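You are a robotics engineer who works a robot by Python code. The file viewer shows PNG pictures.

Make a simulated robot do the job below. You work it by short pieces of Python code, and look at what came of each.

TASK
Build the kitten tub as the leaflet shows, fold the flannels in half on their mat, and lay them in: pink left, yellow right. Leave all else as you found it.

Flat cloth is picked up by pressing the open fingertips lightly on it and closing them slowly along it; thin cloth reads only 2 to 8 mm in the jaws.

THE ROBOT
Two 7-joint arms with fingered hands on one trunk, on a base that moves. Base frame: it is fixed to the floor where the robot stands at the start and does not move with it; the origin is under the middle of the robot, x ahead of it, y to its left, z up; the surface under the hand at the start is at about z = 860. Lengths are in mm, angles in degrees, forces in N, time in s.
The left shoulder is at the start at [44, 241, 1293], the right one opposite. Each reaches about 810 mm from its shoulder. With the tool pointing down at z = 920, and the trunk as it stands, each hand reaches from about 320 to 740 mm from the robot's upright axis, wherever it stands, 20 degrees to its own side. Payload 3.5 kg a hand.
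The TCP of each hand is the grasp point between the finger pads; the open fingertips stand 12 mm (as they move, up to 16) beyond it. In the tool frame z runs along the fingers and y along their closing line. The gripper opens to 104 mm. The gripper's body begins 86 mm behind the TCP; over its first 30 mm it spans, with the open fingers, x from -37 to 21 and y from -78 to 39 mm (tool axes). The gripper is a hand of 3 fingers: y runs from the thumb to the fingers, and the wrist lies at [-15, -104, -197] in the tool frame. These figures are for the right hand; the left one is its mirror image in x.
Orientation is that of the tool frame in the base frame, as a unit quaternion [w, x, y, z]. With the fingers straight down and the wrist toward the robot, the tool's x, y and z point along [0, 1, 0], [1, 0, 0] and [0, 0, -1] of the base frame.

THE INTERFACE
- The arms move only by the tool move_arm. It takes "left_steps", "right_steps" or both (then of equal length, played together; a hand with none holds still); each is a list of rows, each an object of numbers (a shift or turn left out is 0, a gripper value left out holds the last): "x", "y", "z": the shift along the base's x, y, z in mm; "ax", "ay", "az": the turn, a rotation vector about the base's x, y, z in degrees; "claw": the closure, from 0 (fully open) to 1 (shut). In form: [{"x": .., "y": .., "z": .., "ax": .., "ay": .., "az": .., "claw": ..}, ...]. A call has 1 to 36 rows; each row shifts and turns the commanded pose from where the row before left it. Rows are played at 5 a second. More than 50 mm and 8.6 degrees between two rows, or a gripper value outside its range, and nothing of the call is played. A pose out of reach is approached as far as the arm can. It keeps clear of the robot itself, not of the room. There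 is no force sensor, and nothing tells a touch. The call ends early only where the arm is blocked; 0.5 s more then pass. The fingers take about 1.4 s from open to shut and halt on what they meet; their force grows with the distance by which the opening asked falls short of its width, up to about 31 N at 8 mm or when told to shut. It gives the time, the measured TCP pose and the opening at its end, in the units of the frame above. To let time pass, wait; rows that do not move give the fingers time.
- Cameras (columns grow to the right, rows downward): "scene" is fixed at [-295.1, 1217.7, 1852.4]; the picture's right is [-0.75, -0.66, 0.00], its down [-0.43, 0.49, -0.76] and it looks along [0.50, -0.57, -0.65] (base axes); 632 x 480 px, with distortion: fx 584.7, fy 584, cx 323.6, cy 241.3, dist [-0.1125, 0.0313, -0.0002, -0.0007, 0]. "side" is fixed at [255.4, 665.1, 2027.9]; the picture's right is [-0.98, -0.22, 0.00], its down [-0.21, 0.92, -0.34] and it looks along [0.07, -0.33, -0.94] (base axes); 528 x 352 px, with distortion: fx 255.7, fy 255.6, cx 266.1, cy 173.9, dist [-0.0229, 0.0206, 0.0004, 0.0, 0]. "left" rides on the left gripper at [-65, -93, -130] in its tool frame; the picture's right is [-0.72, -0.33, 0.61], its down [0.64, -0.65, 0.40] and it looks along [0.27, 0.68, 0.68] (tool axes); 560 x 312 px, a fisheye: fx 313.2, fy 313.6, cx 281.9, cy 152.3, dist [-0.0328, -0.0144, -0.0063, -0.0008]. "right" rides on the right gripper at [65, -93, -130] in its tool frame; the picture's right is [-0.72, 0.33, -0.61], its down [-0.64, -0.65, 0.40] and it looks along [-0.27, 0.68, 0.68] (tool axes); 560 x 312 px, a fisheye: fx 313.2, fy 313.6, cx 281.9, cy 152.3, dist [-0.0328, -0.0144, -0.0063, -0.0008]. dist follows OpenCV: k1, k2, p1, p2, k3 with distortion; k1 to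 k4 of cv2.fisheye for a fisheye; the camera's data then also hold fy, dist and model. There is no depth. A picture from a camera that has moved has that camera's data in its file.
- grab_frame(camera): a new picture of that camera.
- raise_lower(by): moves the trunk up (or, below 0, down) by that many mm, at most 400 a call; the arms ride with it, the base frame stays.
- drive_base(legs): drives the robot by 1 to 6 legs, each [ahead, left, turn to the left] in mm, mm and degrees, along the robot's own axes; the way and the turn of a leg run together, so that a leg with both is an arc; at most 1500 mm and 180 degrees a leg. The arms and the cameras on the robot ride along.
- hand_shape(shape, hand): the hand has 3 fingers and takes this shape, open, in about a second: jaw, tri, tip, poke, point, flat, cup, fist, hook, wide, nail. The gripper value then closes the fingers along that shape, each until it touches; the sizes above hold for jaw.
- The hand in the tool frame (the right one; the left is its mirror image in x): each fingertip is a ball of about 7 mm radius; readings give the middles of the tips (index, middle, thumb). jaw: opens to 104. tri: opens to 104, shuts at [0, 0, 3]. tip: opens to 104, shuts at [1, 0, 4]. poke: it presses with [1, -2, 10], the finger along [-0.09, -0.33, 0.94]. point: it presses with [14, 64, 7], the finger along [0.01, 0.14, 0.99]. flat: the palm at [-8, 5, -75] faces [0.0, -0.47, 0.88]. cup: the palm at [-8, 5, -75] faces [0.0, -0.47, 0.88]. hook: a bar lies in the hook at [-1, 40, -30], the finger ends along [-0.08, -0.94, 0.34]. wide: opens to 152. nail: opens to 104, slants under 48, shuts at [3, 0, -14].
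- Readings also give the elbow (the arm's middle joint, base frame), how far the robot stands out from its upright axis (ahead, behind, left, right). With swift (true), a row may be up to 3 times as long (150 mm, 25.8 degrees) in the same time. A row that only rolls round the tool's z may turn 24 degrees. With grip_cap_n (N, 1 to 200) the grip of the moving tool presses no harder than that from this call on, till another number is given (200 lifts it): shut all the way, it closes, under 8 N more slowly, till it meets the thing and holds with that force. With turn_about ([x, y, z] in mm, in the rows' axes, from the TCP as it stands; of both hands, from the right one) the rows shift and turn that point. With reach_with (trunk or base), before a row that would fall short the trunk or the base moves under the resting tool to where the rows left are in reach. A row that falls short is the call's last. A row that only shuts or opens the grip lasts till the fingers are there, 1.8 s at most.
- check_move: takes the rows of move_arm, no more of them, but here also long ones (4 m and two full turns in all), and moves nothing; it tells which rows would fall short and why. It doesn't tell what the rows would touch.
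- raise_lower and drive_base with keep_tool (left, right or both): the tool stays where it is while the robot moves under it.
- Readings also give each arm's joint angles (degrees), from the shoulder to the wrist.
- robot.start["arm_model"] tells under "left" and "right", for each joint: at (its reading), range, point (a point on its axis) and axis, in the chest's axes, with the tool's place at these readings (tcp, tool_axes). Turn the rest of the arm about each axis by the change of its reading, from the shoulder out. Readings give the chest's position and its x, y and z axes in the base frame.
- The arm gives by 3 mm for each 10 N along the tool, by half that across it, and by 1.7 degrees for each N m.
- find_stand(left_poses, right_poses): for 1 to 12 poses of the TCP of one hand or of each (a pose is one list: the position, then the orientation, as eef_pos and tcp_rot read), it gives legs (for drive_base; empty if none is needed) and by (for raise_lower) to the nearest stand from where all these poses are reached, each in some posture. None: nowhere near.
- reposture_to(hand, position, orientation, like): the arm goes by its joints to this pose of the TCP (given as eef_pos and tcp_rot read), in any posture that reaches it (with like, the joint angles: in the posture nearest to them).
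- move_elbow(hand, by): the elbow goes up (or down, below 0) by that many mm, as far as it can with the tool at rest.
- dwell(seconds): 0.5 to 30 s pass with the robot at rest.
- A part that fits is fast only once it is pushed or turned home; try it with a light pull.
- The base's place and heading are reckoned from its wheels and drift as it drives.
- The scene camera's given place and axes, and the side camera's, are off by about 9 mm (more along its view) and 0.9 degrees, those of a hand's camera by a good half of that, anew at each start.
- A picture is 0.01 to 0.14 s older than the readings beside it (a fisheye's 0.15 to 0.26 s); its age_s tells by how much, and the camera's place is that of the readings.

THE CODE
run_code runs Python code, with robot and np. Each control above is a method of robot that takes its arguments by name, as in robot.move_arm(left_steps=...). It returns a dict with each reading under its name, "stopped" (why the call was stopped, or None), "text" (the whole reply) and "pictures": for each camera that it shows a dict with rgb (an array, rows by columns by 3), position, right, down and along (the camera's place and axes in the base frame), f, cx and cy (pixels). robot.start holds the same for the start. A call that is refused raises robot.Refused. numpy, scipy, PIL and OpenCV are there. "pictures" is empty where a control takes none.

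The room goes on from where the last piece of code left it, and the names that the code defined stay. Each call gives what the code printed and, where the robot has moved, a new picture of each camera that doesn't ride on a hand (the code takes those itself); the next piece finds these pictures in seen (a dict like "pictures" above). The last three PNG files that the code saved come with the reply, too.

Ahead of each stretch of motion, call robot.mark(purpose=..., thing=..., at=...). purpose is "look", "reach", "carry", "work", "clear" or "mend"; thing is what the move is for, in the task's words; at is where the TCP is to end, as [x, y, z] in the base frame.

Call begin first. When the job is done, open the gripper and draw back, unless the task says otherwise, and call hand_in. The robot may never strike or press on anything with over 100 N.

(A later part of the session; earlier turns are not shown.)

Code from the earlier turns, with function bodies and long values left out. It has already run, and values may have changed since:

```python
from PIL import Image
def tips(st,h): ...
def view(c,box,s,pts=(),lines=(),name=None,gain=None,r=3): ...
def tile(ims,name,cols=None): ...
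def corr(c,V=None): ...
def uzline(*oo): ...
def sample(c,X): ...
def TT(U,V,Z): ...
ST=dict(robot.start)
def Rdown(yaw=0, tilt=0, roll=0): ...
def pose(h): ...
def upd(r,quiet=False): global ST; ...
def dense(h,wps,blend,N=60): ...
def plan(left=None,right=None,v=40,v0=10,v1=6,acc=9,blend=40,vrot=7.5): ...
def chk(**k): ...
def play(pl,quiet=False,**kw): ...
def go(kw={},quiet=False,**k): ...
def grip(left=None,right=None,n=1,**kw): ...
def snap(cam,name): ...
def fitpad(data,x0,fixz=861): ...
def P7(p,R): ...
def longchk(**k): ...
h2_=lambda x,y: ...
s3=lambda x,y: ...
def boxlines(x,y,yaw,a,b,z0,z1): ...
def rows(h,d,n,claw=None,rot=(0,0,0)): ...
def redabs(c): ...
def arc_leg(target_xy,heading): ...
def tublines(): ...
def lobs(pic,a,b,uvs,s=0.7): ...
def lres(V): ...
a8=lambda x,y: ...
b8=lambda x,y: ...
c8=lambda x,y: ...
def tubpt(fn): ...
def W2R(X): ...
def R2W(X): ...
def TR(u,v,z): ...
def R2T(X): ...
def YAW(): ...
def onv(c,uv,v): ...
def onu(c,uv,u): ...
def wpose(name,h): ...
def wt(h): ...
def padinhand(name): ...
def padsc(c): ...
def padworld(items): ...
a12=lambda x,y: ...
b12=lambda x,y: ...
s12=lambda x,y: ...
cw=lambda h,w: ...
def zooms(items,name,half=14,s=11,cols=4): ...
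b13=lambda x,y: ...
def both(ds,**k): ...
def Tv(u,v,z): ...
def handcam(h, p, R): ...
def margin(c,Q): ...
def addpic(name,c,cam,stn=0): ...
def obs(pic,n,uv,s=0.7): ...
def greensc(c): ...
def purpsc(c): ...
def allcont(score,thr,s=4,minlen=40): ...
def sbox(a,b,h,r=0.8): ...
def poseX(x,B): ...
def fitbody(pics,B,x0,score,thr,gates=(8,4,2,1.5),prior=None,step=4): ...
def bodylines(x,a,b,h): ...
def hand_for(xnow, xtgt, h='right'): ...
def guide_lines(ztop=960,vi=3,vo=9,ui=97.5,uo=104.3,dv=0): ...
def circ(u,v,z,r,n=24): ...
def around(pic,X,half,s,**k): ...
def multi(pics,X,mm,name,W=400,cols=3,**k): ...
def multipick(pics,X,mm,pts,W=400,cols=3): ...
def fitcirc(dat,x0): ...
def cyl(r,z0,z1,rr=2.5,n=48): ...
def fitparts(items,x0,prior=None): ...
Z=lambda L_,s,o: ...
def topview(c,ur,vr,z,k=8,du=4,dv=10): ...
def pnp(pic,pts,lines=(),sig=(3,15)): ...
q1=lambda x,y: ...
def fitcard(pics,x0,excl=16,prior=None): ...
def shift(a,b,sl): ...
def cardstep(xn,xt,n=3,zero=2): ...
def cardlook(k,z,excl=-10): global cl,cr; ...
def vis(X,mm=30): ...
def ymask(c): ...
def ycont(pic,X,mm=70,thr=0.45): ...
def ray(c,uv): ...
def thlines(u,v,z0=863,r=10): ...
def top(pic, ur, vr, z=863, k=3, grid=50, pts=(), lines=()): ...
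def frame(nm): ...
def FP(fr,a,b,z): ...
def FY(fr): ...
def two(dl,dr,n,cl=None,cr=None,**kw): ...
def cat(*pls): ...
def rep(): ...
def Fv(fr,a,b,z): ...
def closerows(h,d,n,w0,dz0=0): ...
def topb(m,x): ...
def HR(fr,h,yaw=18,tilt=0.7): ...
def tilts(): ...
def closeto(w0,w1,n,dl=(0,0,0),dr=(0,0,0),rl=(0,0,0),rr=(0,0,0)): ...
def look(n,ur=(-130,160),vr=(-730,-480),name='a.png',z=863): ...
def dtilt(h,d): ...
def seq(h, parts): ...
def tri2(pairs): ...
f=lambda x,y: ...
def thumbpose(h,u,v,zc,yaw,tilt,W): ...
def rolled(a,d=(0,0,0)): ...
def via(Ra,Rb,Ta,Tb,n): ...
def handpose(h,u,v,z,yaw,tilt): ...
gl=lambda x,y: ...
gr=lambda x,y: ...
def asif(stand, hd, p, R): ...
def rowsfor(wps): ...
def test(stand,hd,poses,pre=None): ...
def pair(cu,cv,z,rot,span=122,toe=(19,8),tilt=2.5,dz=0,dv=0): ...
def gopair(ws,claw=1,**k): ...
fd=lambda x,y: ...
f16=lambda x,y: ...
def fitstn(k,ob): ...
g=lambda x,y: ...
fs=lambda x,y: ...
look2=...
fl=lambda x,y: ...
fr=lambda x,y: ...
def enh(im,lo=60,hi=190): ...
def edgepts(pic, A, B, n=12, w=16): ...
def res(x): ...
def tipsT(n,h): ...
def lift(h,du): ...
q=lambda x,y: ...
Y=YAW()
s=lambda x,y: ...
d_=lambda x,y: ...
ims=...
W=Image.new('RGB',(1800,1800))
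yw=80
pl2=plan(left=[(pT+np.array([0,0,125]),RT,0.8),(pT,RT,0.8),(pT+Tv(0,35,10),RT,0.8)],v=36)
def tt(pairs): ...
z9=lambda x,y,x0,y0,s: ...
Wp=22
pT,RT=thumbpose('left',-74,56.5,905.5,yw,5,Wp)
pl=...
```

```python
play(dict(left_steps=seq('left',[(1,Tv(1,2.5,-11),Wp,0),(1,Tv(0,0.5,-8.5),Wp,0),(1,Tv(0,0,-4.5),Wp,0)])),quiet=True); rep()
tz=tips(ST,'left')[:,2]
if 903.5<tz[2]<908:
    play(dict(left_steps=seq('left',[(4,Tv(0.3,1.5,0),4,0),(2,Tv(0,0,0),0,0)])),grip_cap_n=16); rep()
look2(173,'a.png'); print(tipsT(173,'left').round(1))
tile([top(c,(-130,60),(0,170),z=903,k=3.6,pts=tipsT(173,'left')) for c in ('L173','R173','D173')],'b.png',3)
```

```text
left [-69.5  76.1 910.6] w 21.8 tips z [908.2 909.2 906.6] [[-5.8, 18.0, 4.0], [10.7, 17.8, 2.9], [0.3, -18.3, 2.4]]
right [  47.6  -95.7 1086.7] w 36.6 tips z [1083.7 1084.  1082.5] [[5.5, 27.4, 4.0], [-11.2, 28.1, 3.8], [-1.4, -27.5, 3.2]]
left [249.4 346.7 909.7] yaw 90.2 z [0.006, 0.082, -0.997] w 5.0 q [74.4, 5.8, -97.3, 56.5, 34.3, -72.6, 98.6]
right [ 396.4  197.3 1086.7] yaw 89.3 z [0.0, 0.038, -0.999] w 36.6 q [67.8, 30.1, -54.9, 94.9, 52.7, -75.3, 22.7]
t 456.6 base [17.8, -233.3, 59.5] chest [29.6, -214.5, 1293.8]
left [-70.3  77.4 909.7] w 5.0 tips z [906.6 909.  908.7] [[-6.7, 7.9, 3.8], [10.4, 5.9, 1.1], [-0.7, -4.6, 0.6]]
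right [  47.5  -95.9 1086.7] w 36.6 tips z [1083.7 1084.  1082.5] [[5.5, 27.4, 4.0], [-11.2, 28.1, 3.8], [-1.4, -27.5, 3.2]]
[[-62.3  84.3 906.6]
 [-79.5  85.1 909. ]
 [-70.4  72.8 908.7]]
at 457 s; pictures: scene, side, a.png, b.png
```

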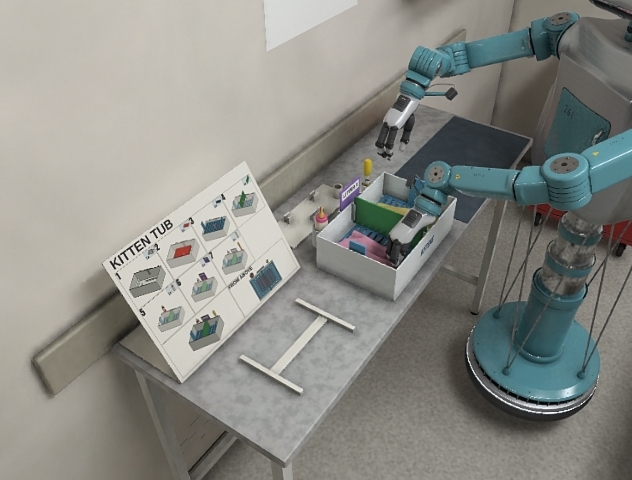

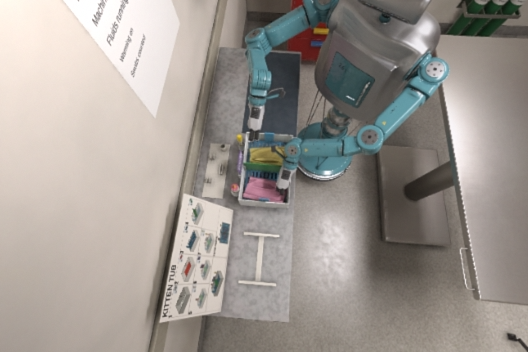

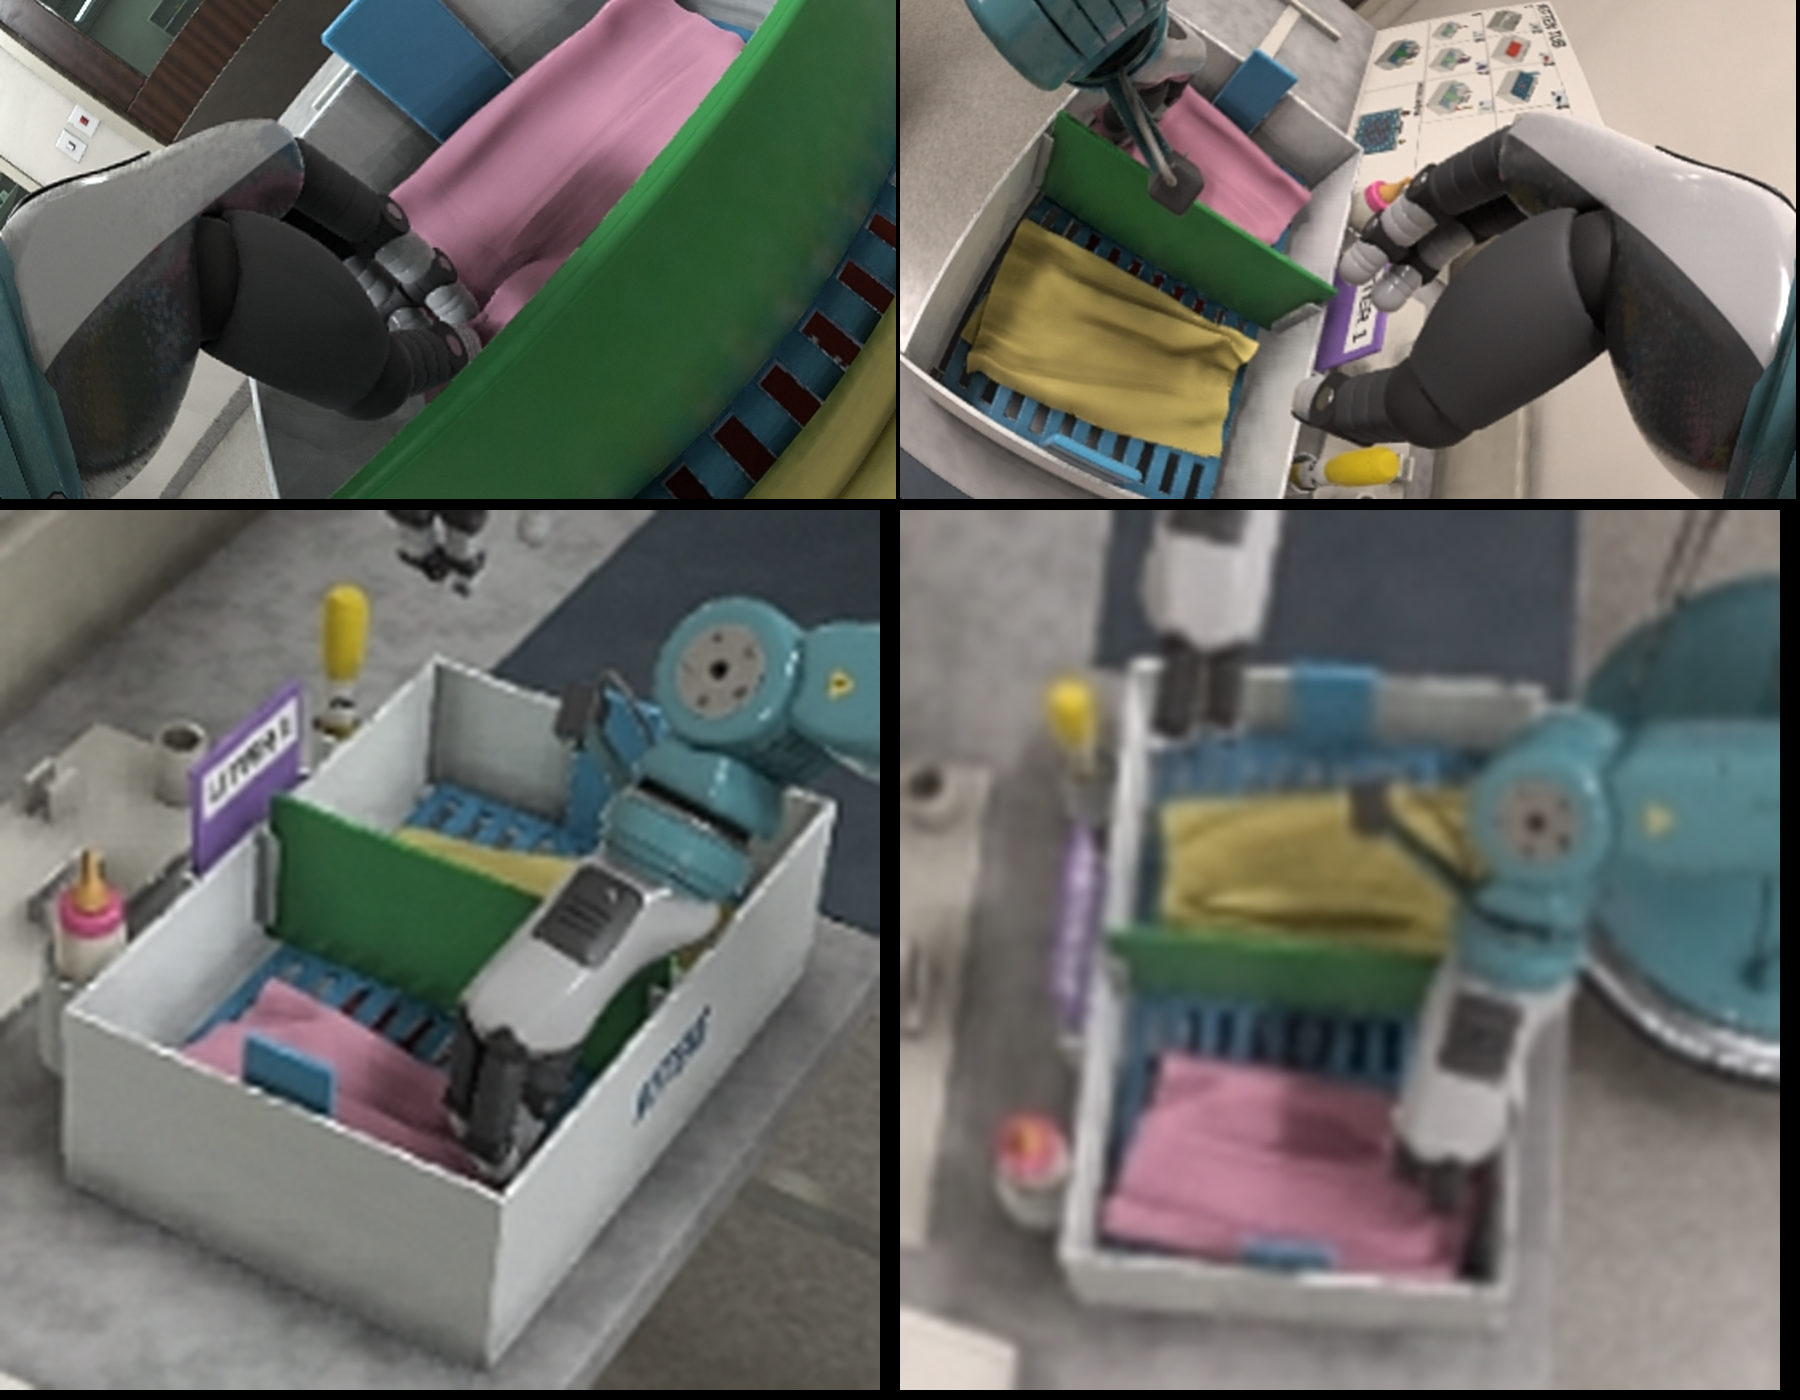

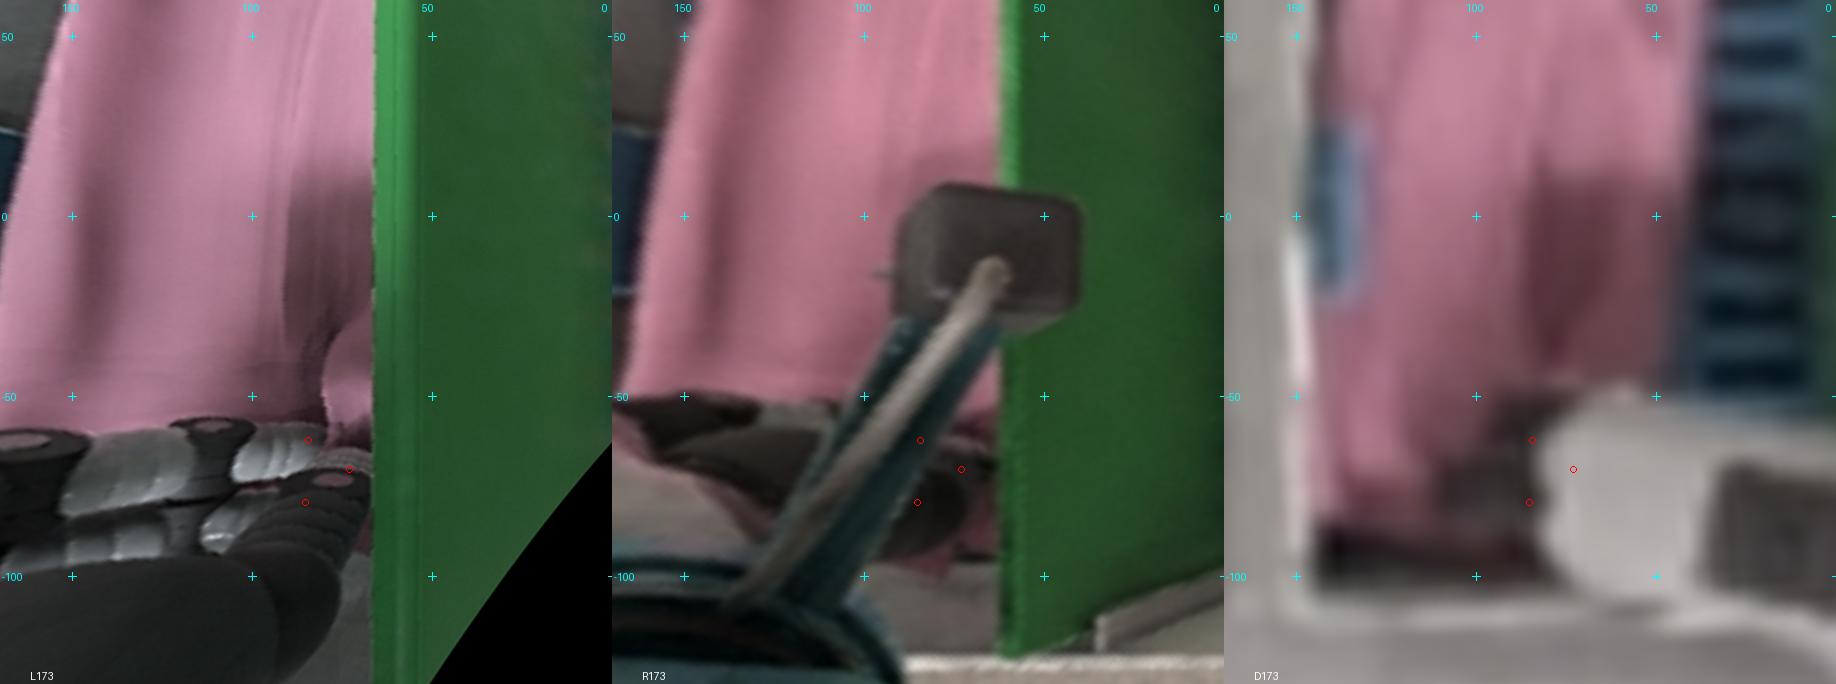

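```python
robot.mark(purpose='mend',thing='pink flannel, set the top corner on the lower one',at=[float(x) for x in pose('left')[0]+Tv(0,22,7)])
play(dict(left_steps=seq('left',[(1,Tv(0,0,4),0,0),(1,Tv(0,2,7),0,0),(1,Tv(0,6,4),0,0),(1,Tv(0,7,0),0,0),(1,Tv(0,5,-4),0,0),(1,Tv(0,2,-3),0,0)]))); rep()
look2(174,'a.png'); print(tipsT(174,'left').round(1))
tile([top(c,(-130,60),(0,170),z=903,k=3.6,pts=tipsT(174,'left')) for c in ('L174','R174','D174')],'b.png',3)
```

```text
left [244.9 368.3 917. ] yaw 90.2 z [0.006, 0.082, -0.997] w 3.1 q [75.1, 6.0, -95.9, 52.9, 35.3, -70.3, 94.8]
right [ 396.4  197.4 1086.7] yaw 89.3 z [0.0, 0.038, -0.999] w 36.6 q [67.8, 30.1, -54.9, 94.9, 52.7, -75.4, 22.7]
t 458.2 base [17.8, -233.3, 59.5] chest [29.7, -214.4, 1293.8]
left [-70.9  99.5 917. ] w 3.1 tips z [913.7 916.5 915.6] [[-5.1, 8.1, 4.0], [10.4, 4.5, 0.8], [0.0, -5.7, 0.9]]
right [  47.5  -95.8 1086.7] w 36.6 tips z [1083.7 1084.  1082.5] [[5.5, 27.4, 4.0], [-11.2, 28.1, 3.8], [-1.4, -27.5, 3.2]]
[[-64.4 106.9 913.7]
 [-80.3 105.8 916.5]
 [-71.9  94.  915.6]]
at 460 s; pictures: scene, side, a.png, b.png
```

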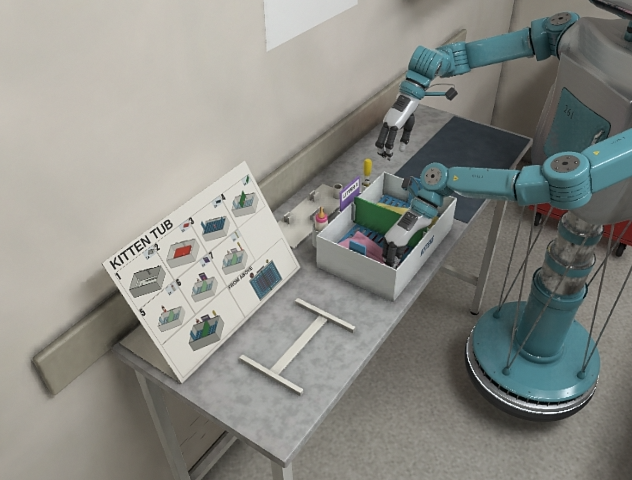

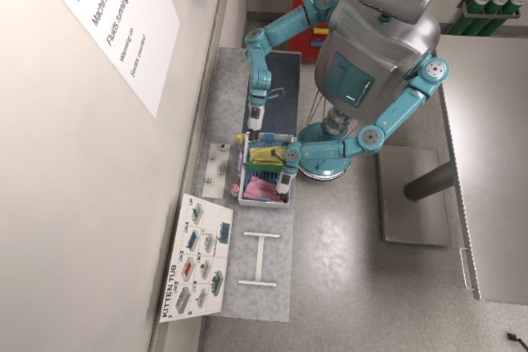

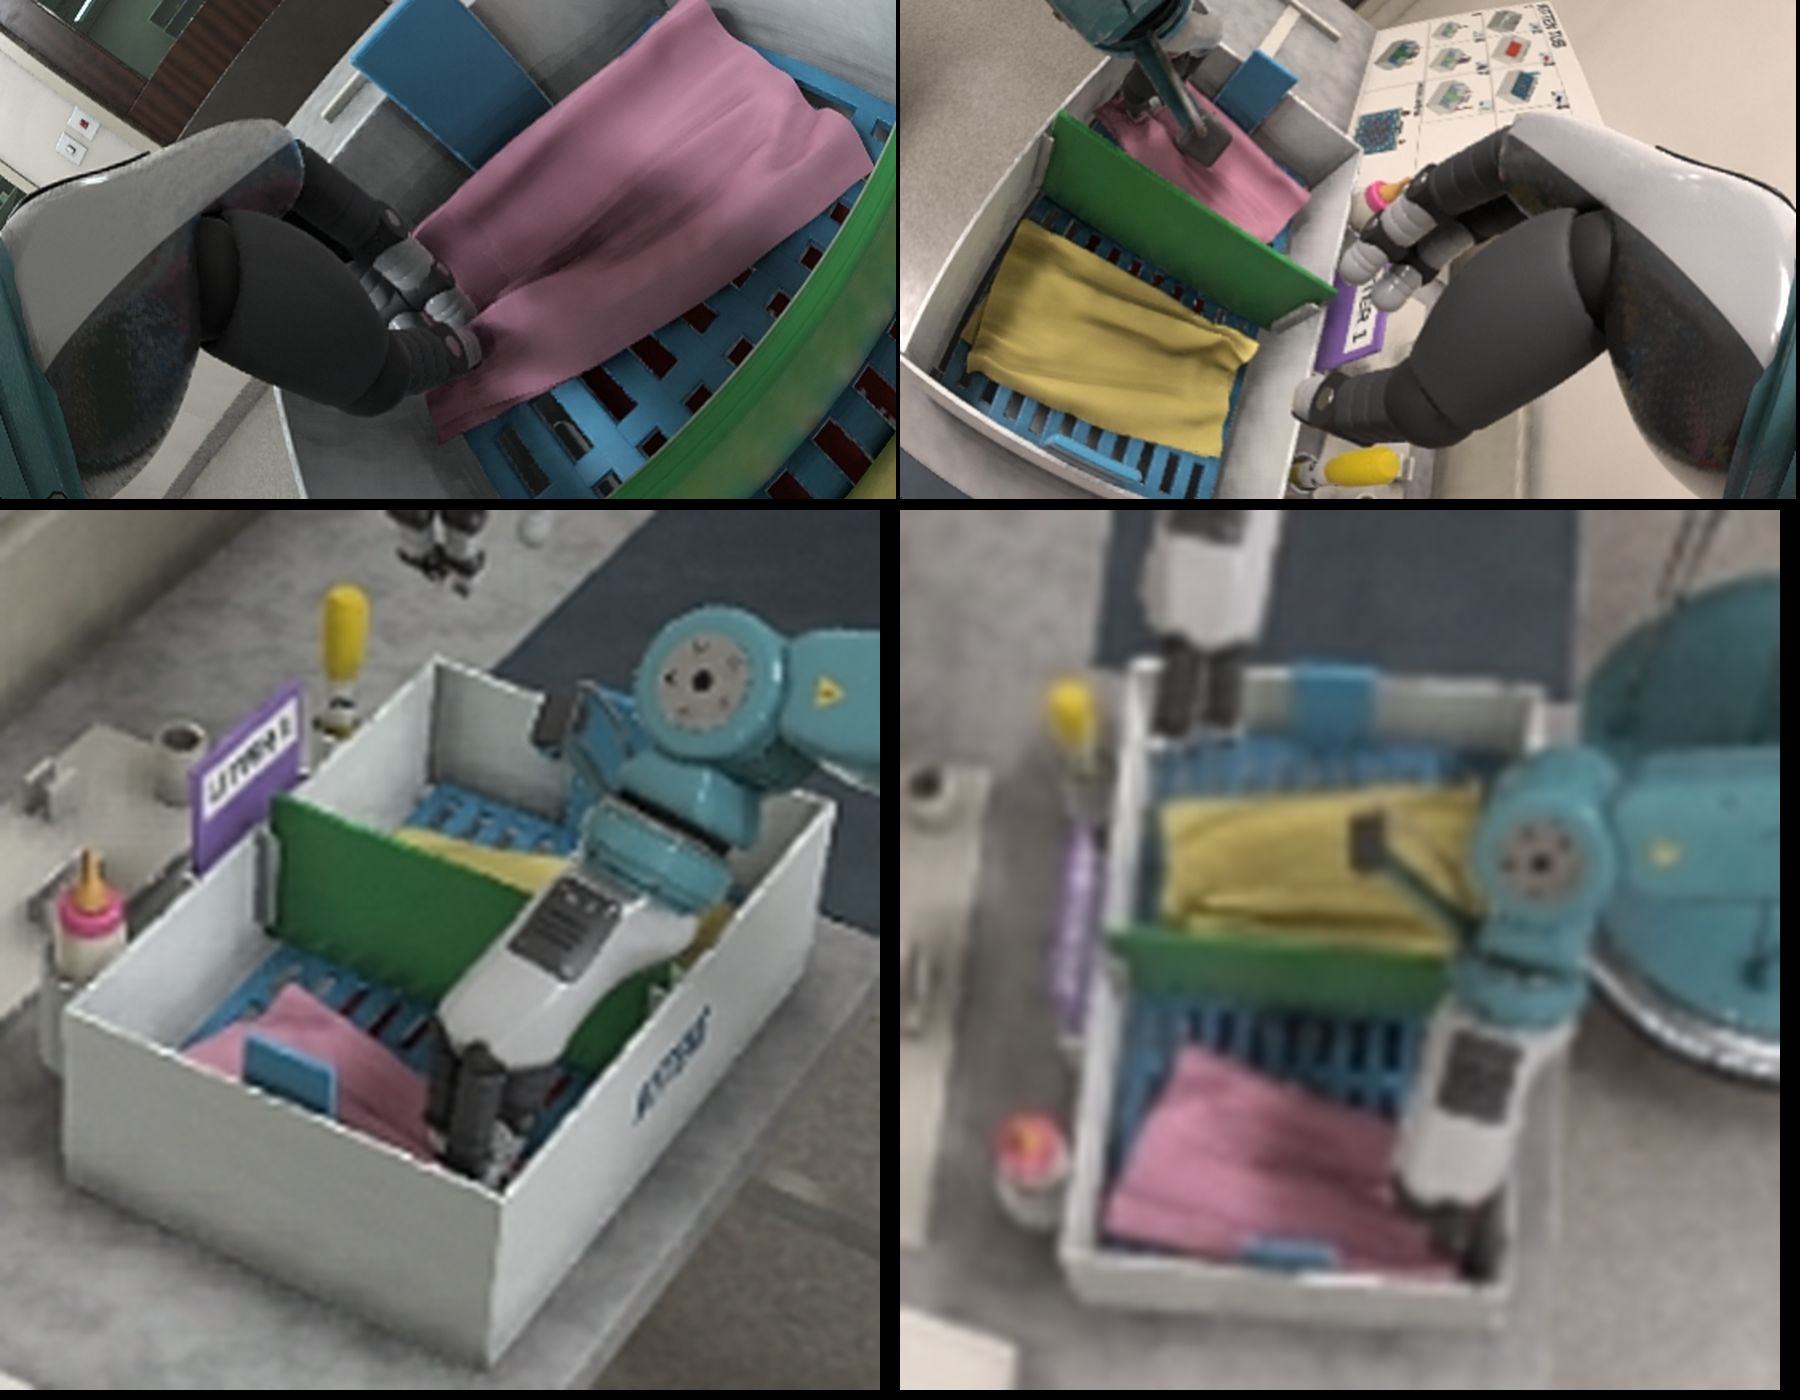

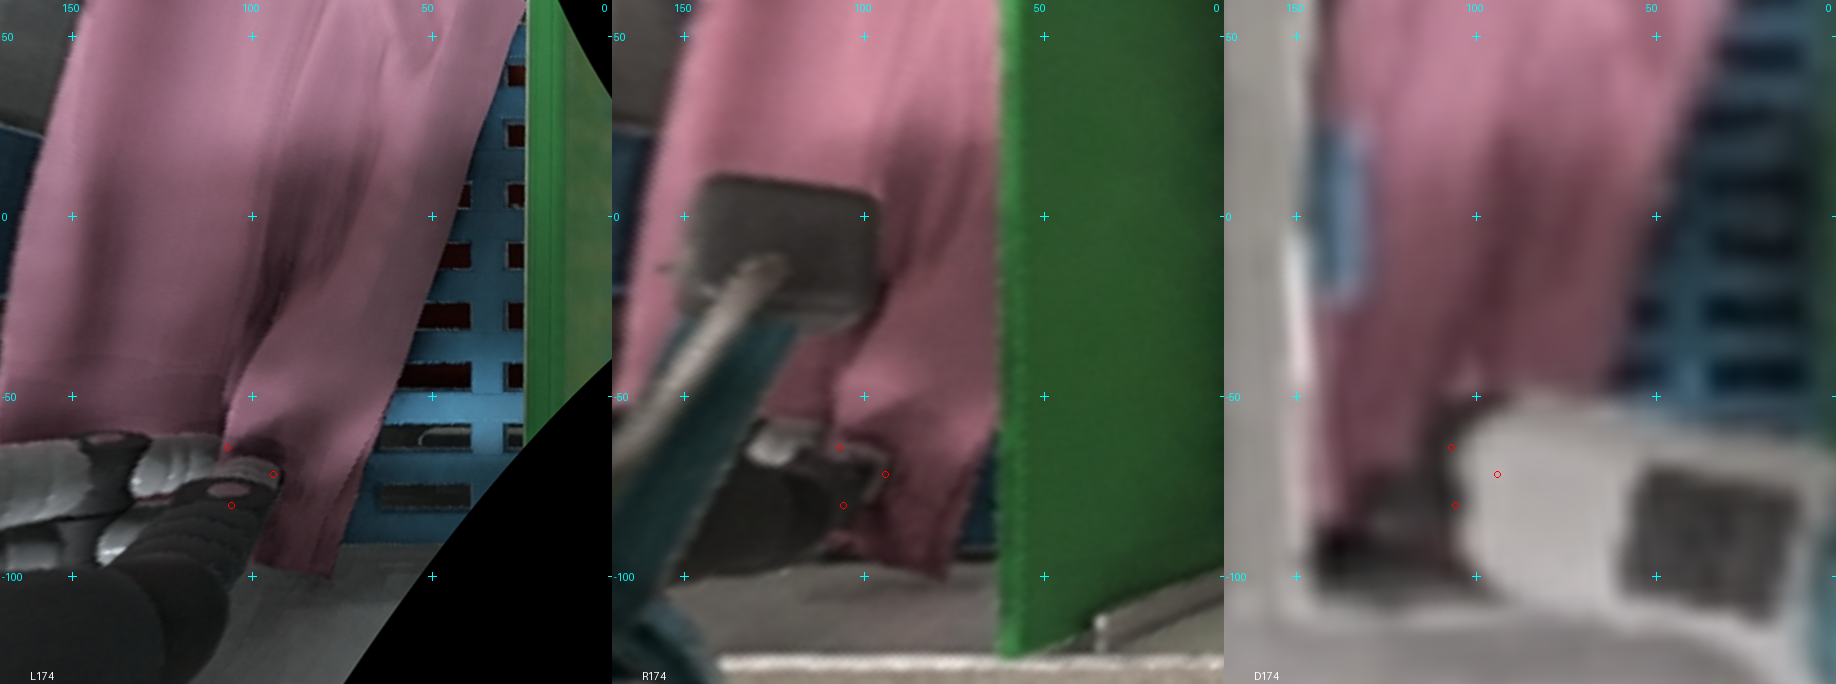

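```python
robot.mark(purpose='clear',thing='pink flannel',at=[float(x) for x in pose('left')[0]+Tv(0,0,45)])
play(dict(left_steps=seq('left',[(1,Tv(0,0,-3.5),0,0),(1,Tv(0,0,0),8,0),(1,Tv(0,0,1),15,0),(1,Tv(0,0,4),17,0),(1,Tv(0,0,9),17,0),(1,Tv(1,-1,15),17,0),(1,Tv(1,-2,15),17,0),(1,Tv(1,-1,10),17,0)]))); rep()
look2(175,'a.png')
tile([top(c,(-130,130),(-20,190),z=902,k=3) for c in ('L175','R175','D175')],'b.png',3)
```

```text
left [248.9 365.8 968.4] yaw 90.2 z [0.006, 0.082, -0.997] w 16.5 q [80.3, 8.7, -94.8, 60.7, 38.5, -76.4, 94.3]
right [ 396.4  197.5 1086.6] yaw 89.3 z [0.0, 0.038, -0.999] w 36.6 q [67.7, 30.1, -54.9, 94.9, 52.6, -75.3, 22.7]
t 462.5 base [17.8, -233.3, 59.5] chest [29.6, -214.4, 1294.0]
left [-67.4  96.3 968.4] w 16.5 tips z [966.  965.4 963.7] [[-6.6, 15.2, 3.7], [10.8, 15.1, 4.2], [0.1, -16.0, 3.4]]
right [  47.6  -95.7 1086.6] w 36.6 tips z [1083.6 1083.9 1082.4] [[5.5, 27.4, 4.0], [-11.2, 28.1, 3.8], [-1.4, -27.5, 3.2]]
at 463 s; pictures: scene, side, a.png, b.png
```

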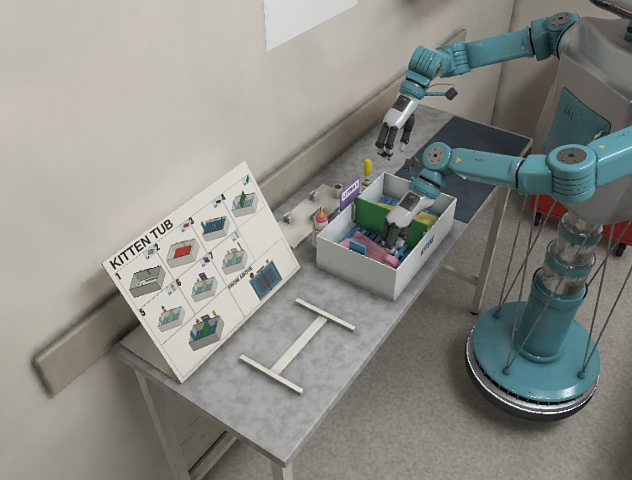

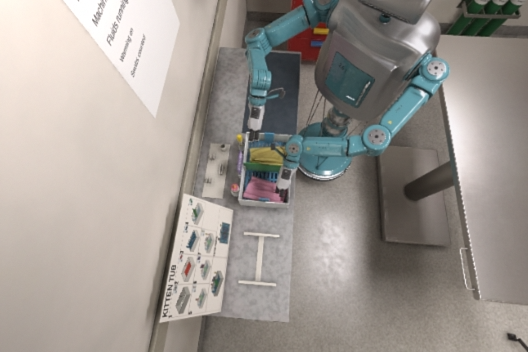

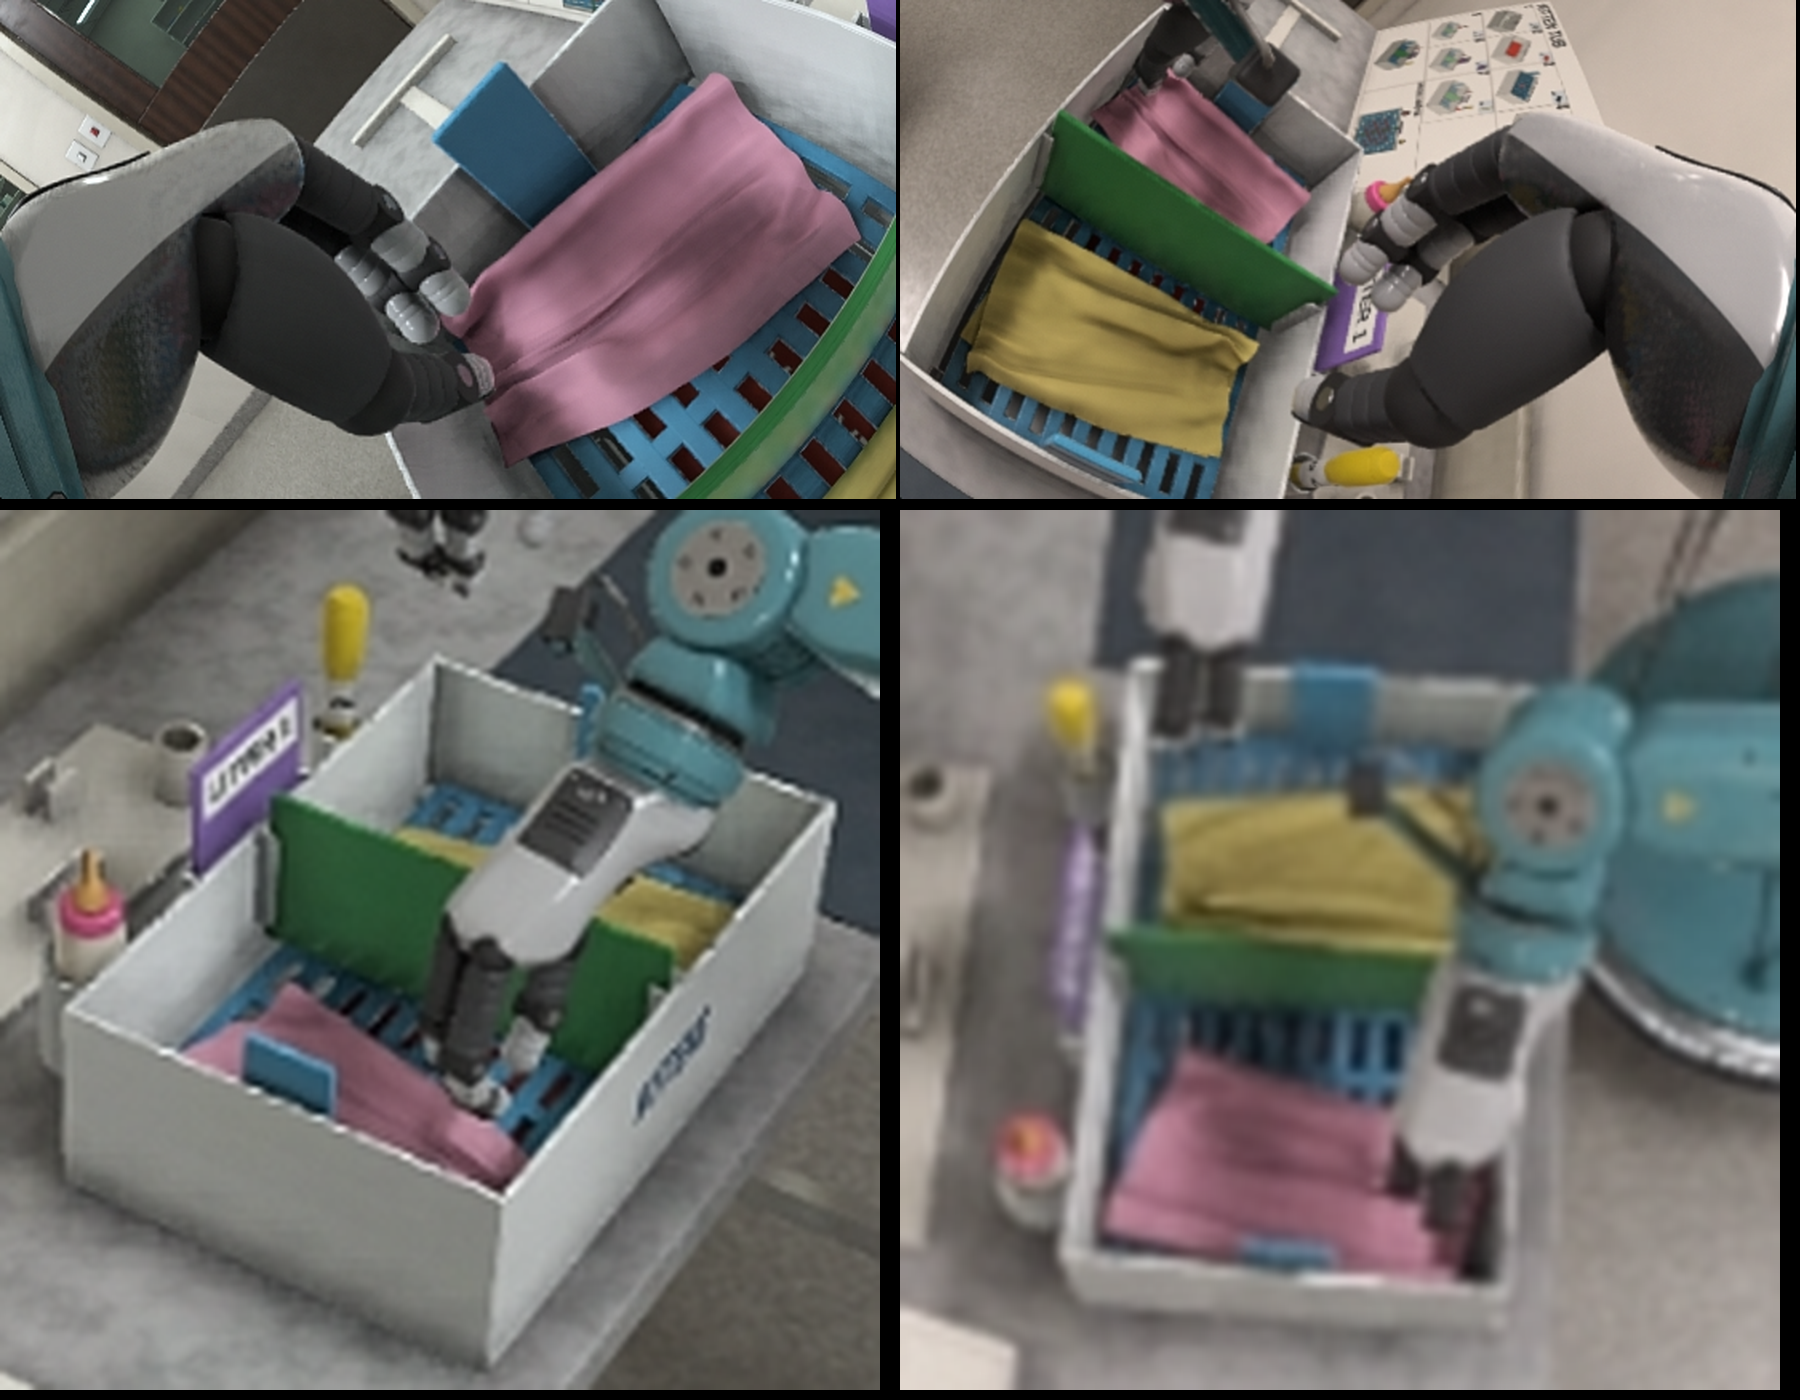

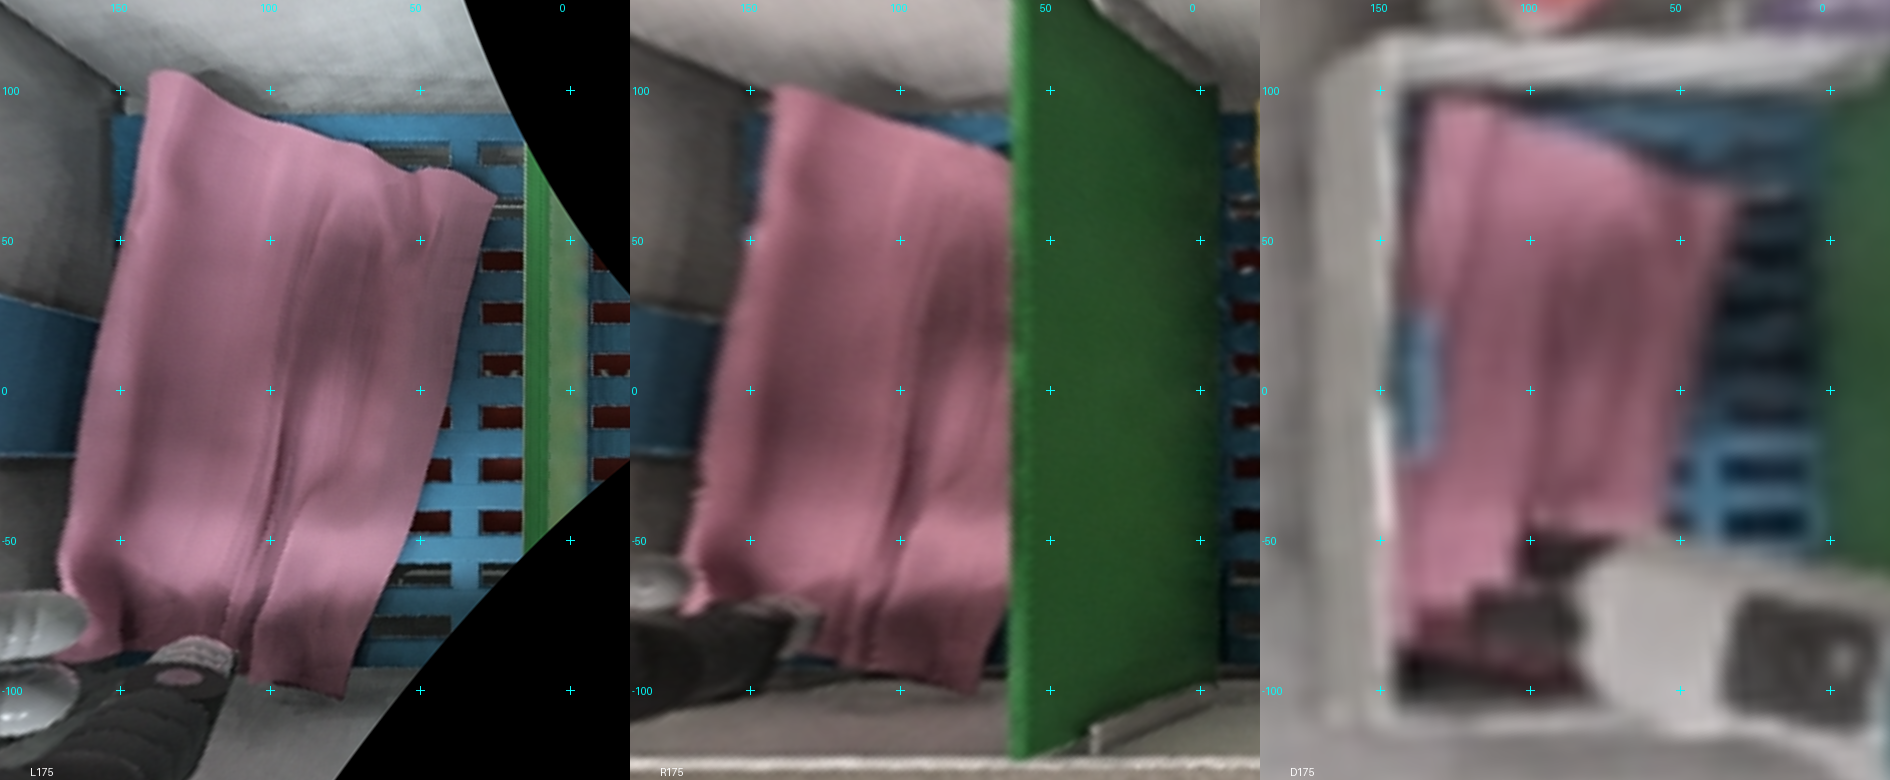

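```python
W=Image.new('RGB',(1800,1700))
W.paste(view(corr('L175'),(430,35,550,165),7),(0,0)); W.paste(view(corr('L174'),(260,190,390,300),7),(880,0))
W.paste(view(corr('S175'),(95,155,305,390),3.3),(0,920)); W.paste(view(corr('L171'),(140,0,310,110),6),(720,920)); W.save('a.png')
```

```text
at 463 s; pictures: a.png
```

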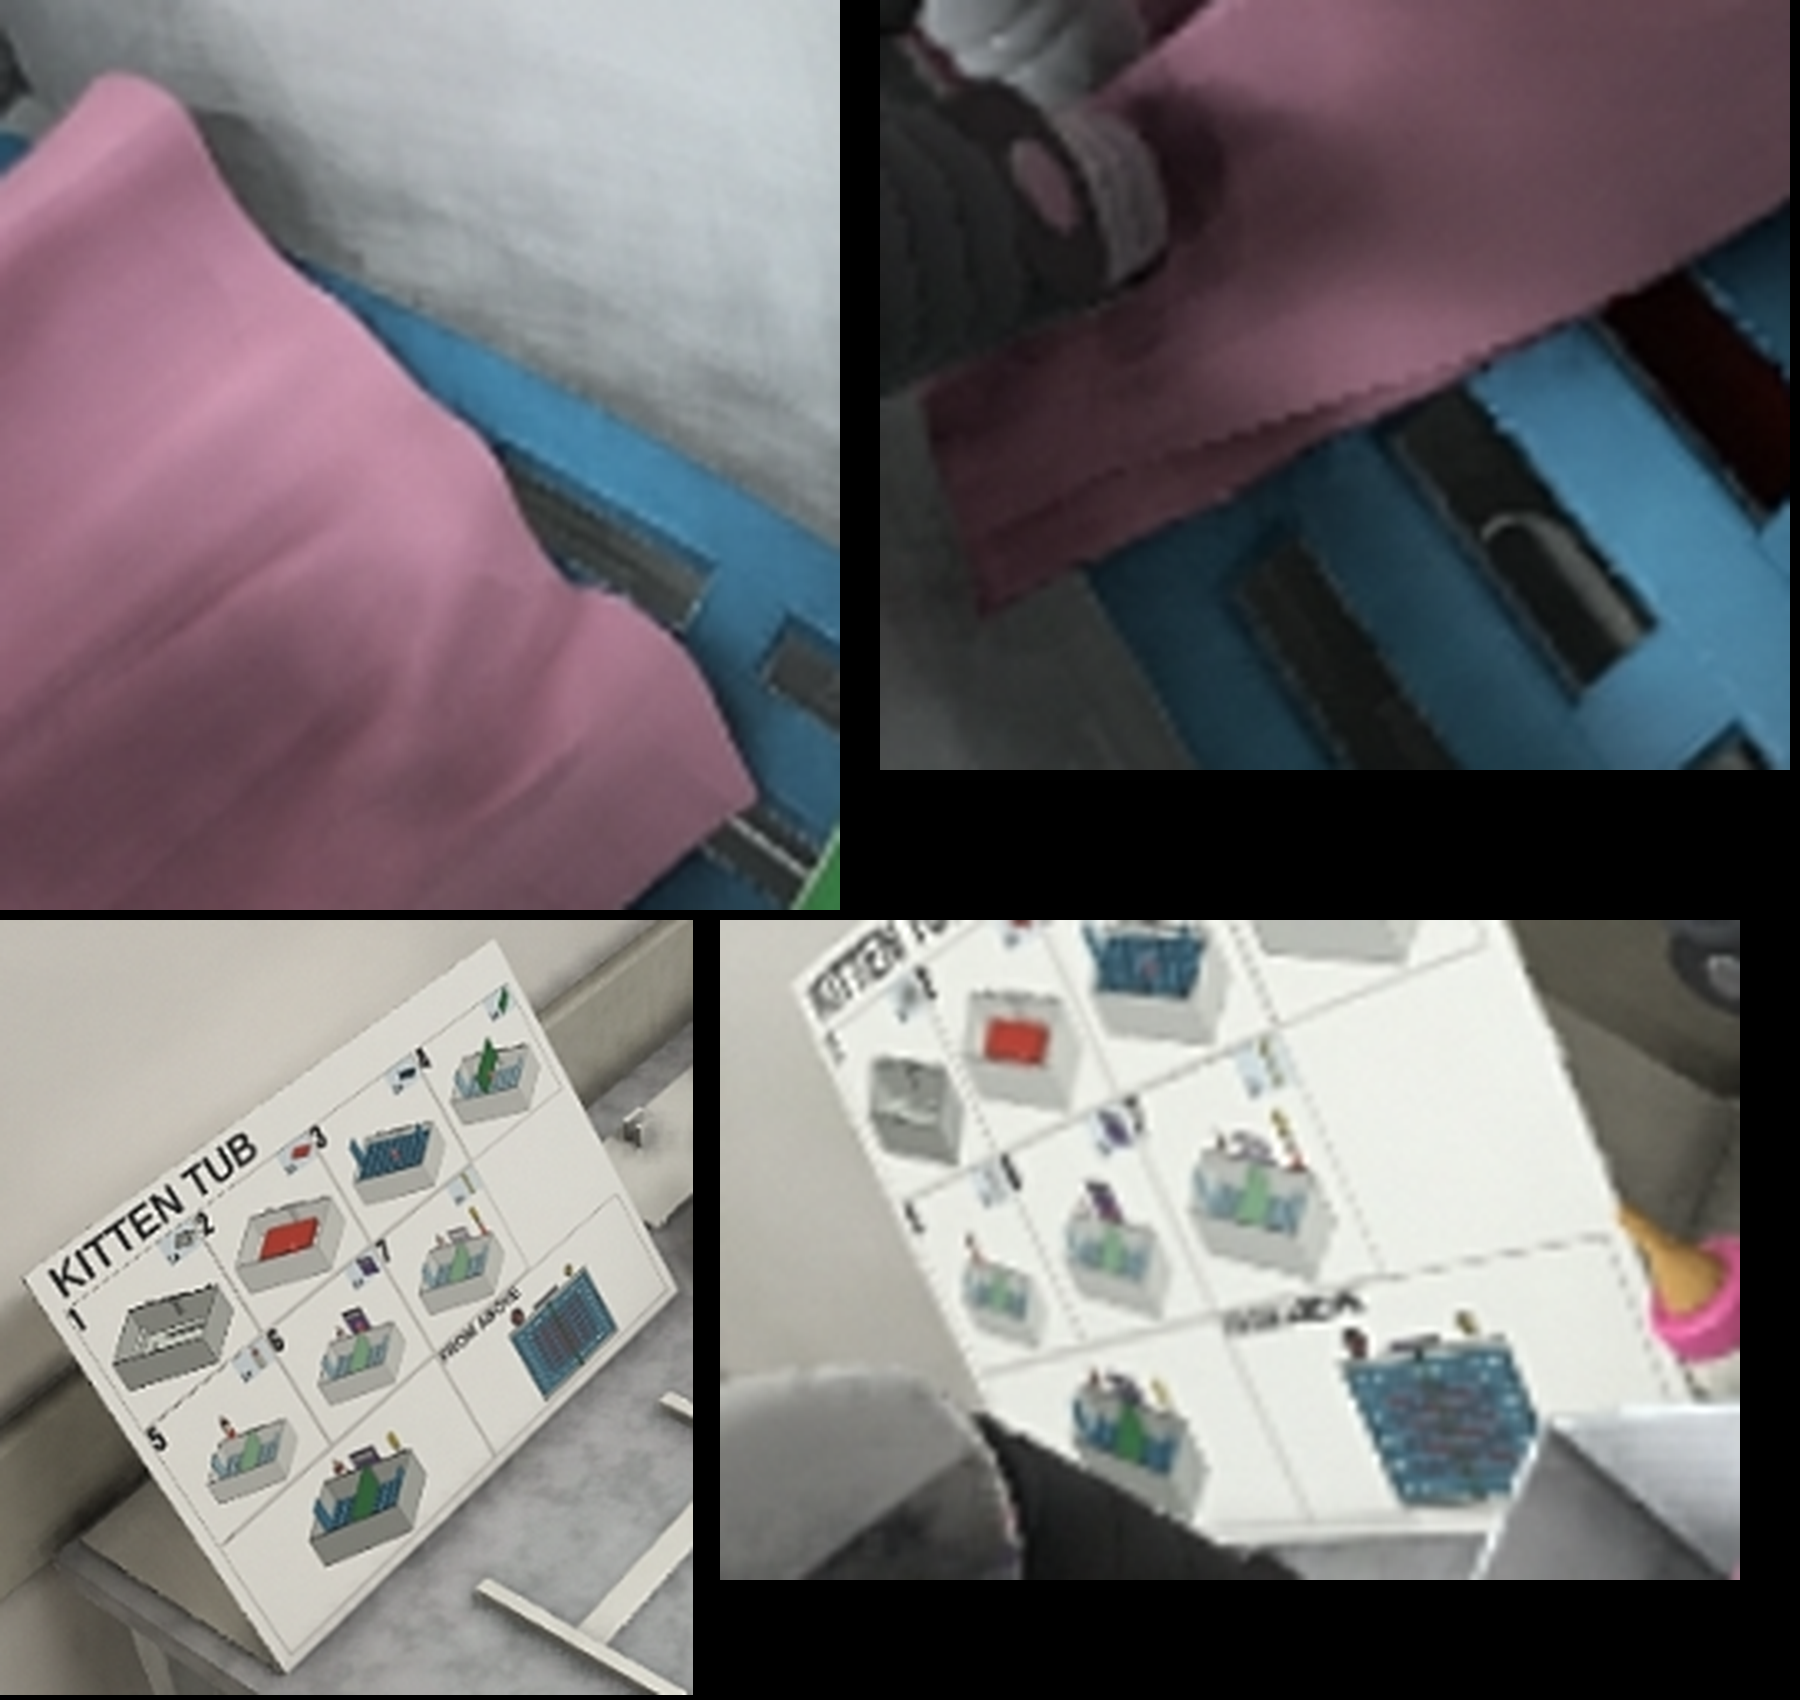

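```python
pL,RL=pose('left'); pR,RR=pose('right')
eL=TR(-235,-60,1130); eR=TR(-10,-270,1130)
pl=plan(left=[(pL+Tv(0,-6,85),RL,cw('left',30)),(eL,Rdown(Y+58,3),0)],right=[(pR+Tv(-12,-45,20),RR,cw('right',60)),(eR,Rdown(Y+64,3),0)],v=42,v0=10,v1=6,acc=9,blend=50)
print(len(pl['left_steps']),robot.check_move(**pl)['text'][:120])
robot.mark(purpose='clear',thing='kitten tub',at=[float(x) for x in eL])
play(pl); rep()
cL=snap('left','L176'); cR=snap('right','R176'); cS=snap('scene','S176'); cD=snap('side','D176')
W=Image.new('RGB',(1800,1400))
W.paste(view(cL,(0,0,560,312),1.6),(0,0)); W.paste(view(cR,(0,0,560,312),1.6),(900,0))
W.paste(view(cS,(305,145,465,305),5.5),(0,510)); W.paste(view(cD,(220,115,320,215),8.8),(900,510)); W.save('a.png')
tile([view(corr('S0'),(0,0,632,480),1.4),view(cS,(0,0,632,480),1.4),view(corr('D0'),(130,0,450,352),2.76),view(cD,(130,0,450,352),2.76)],'b.png',2)
```

```text
11 every row is in reach
left fingertips at the last pose, as now bent (base frame): [[123.0, 194.0, 1126.0], [107.0, 200.0
left [ 111.8  182.3 1128.7] yaw 68.7 z [0.017, 0.056, -0.998] w 97.3 q [95.3, 38.5, -85.6, 135.8, 55.0, -102.9, 100.7]
right [ 369.5   16.2 1128.6] yaw 74.1 z [0.012, 0.045, -0.999] w 134.9 q [61.5, 52.5, -47.5, 141.5, 53.8, -95.6, 57.5]
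t 465.2 base [17.8, -233.3, 59.5] chest [28.6, -213.4, 1296.6]
left [-235.2  -59.7 1128.7] w 97.3 tips z [1128.3 1127.4 1122.9] [[-5.5, 57.1, 3.7], [11.1, 58.0, 4.7], [0.0, -58.3, 2.4]]
right [ -11.4 -269.2 1128.6] w 134.9 tips z [1139.4 1137.5 1132.1] [[7.8, 74.3, -7.4], [-11.8, 72.6, -5.5], [0.7, -74.6, -7.0]]
at 466 s; pictures: scene, side, a.png, b.png
```

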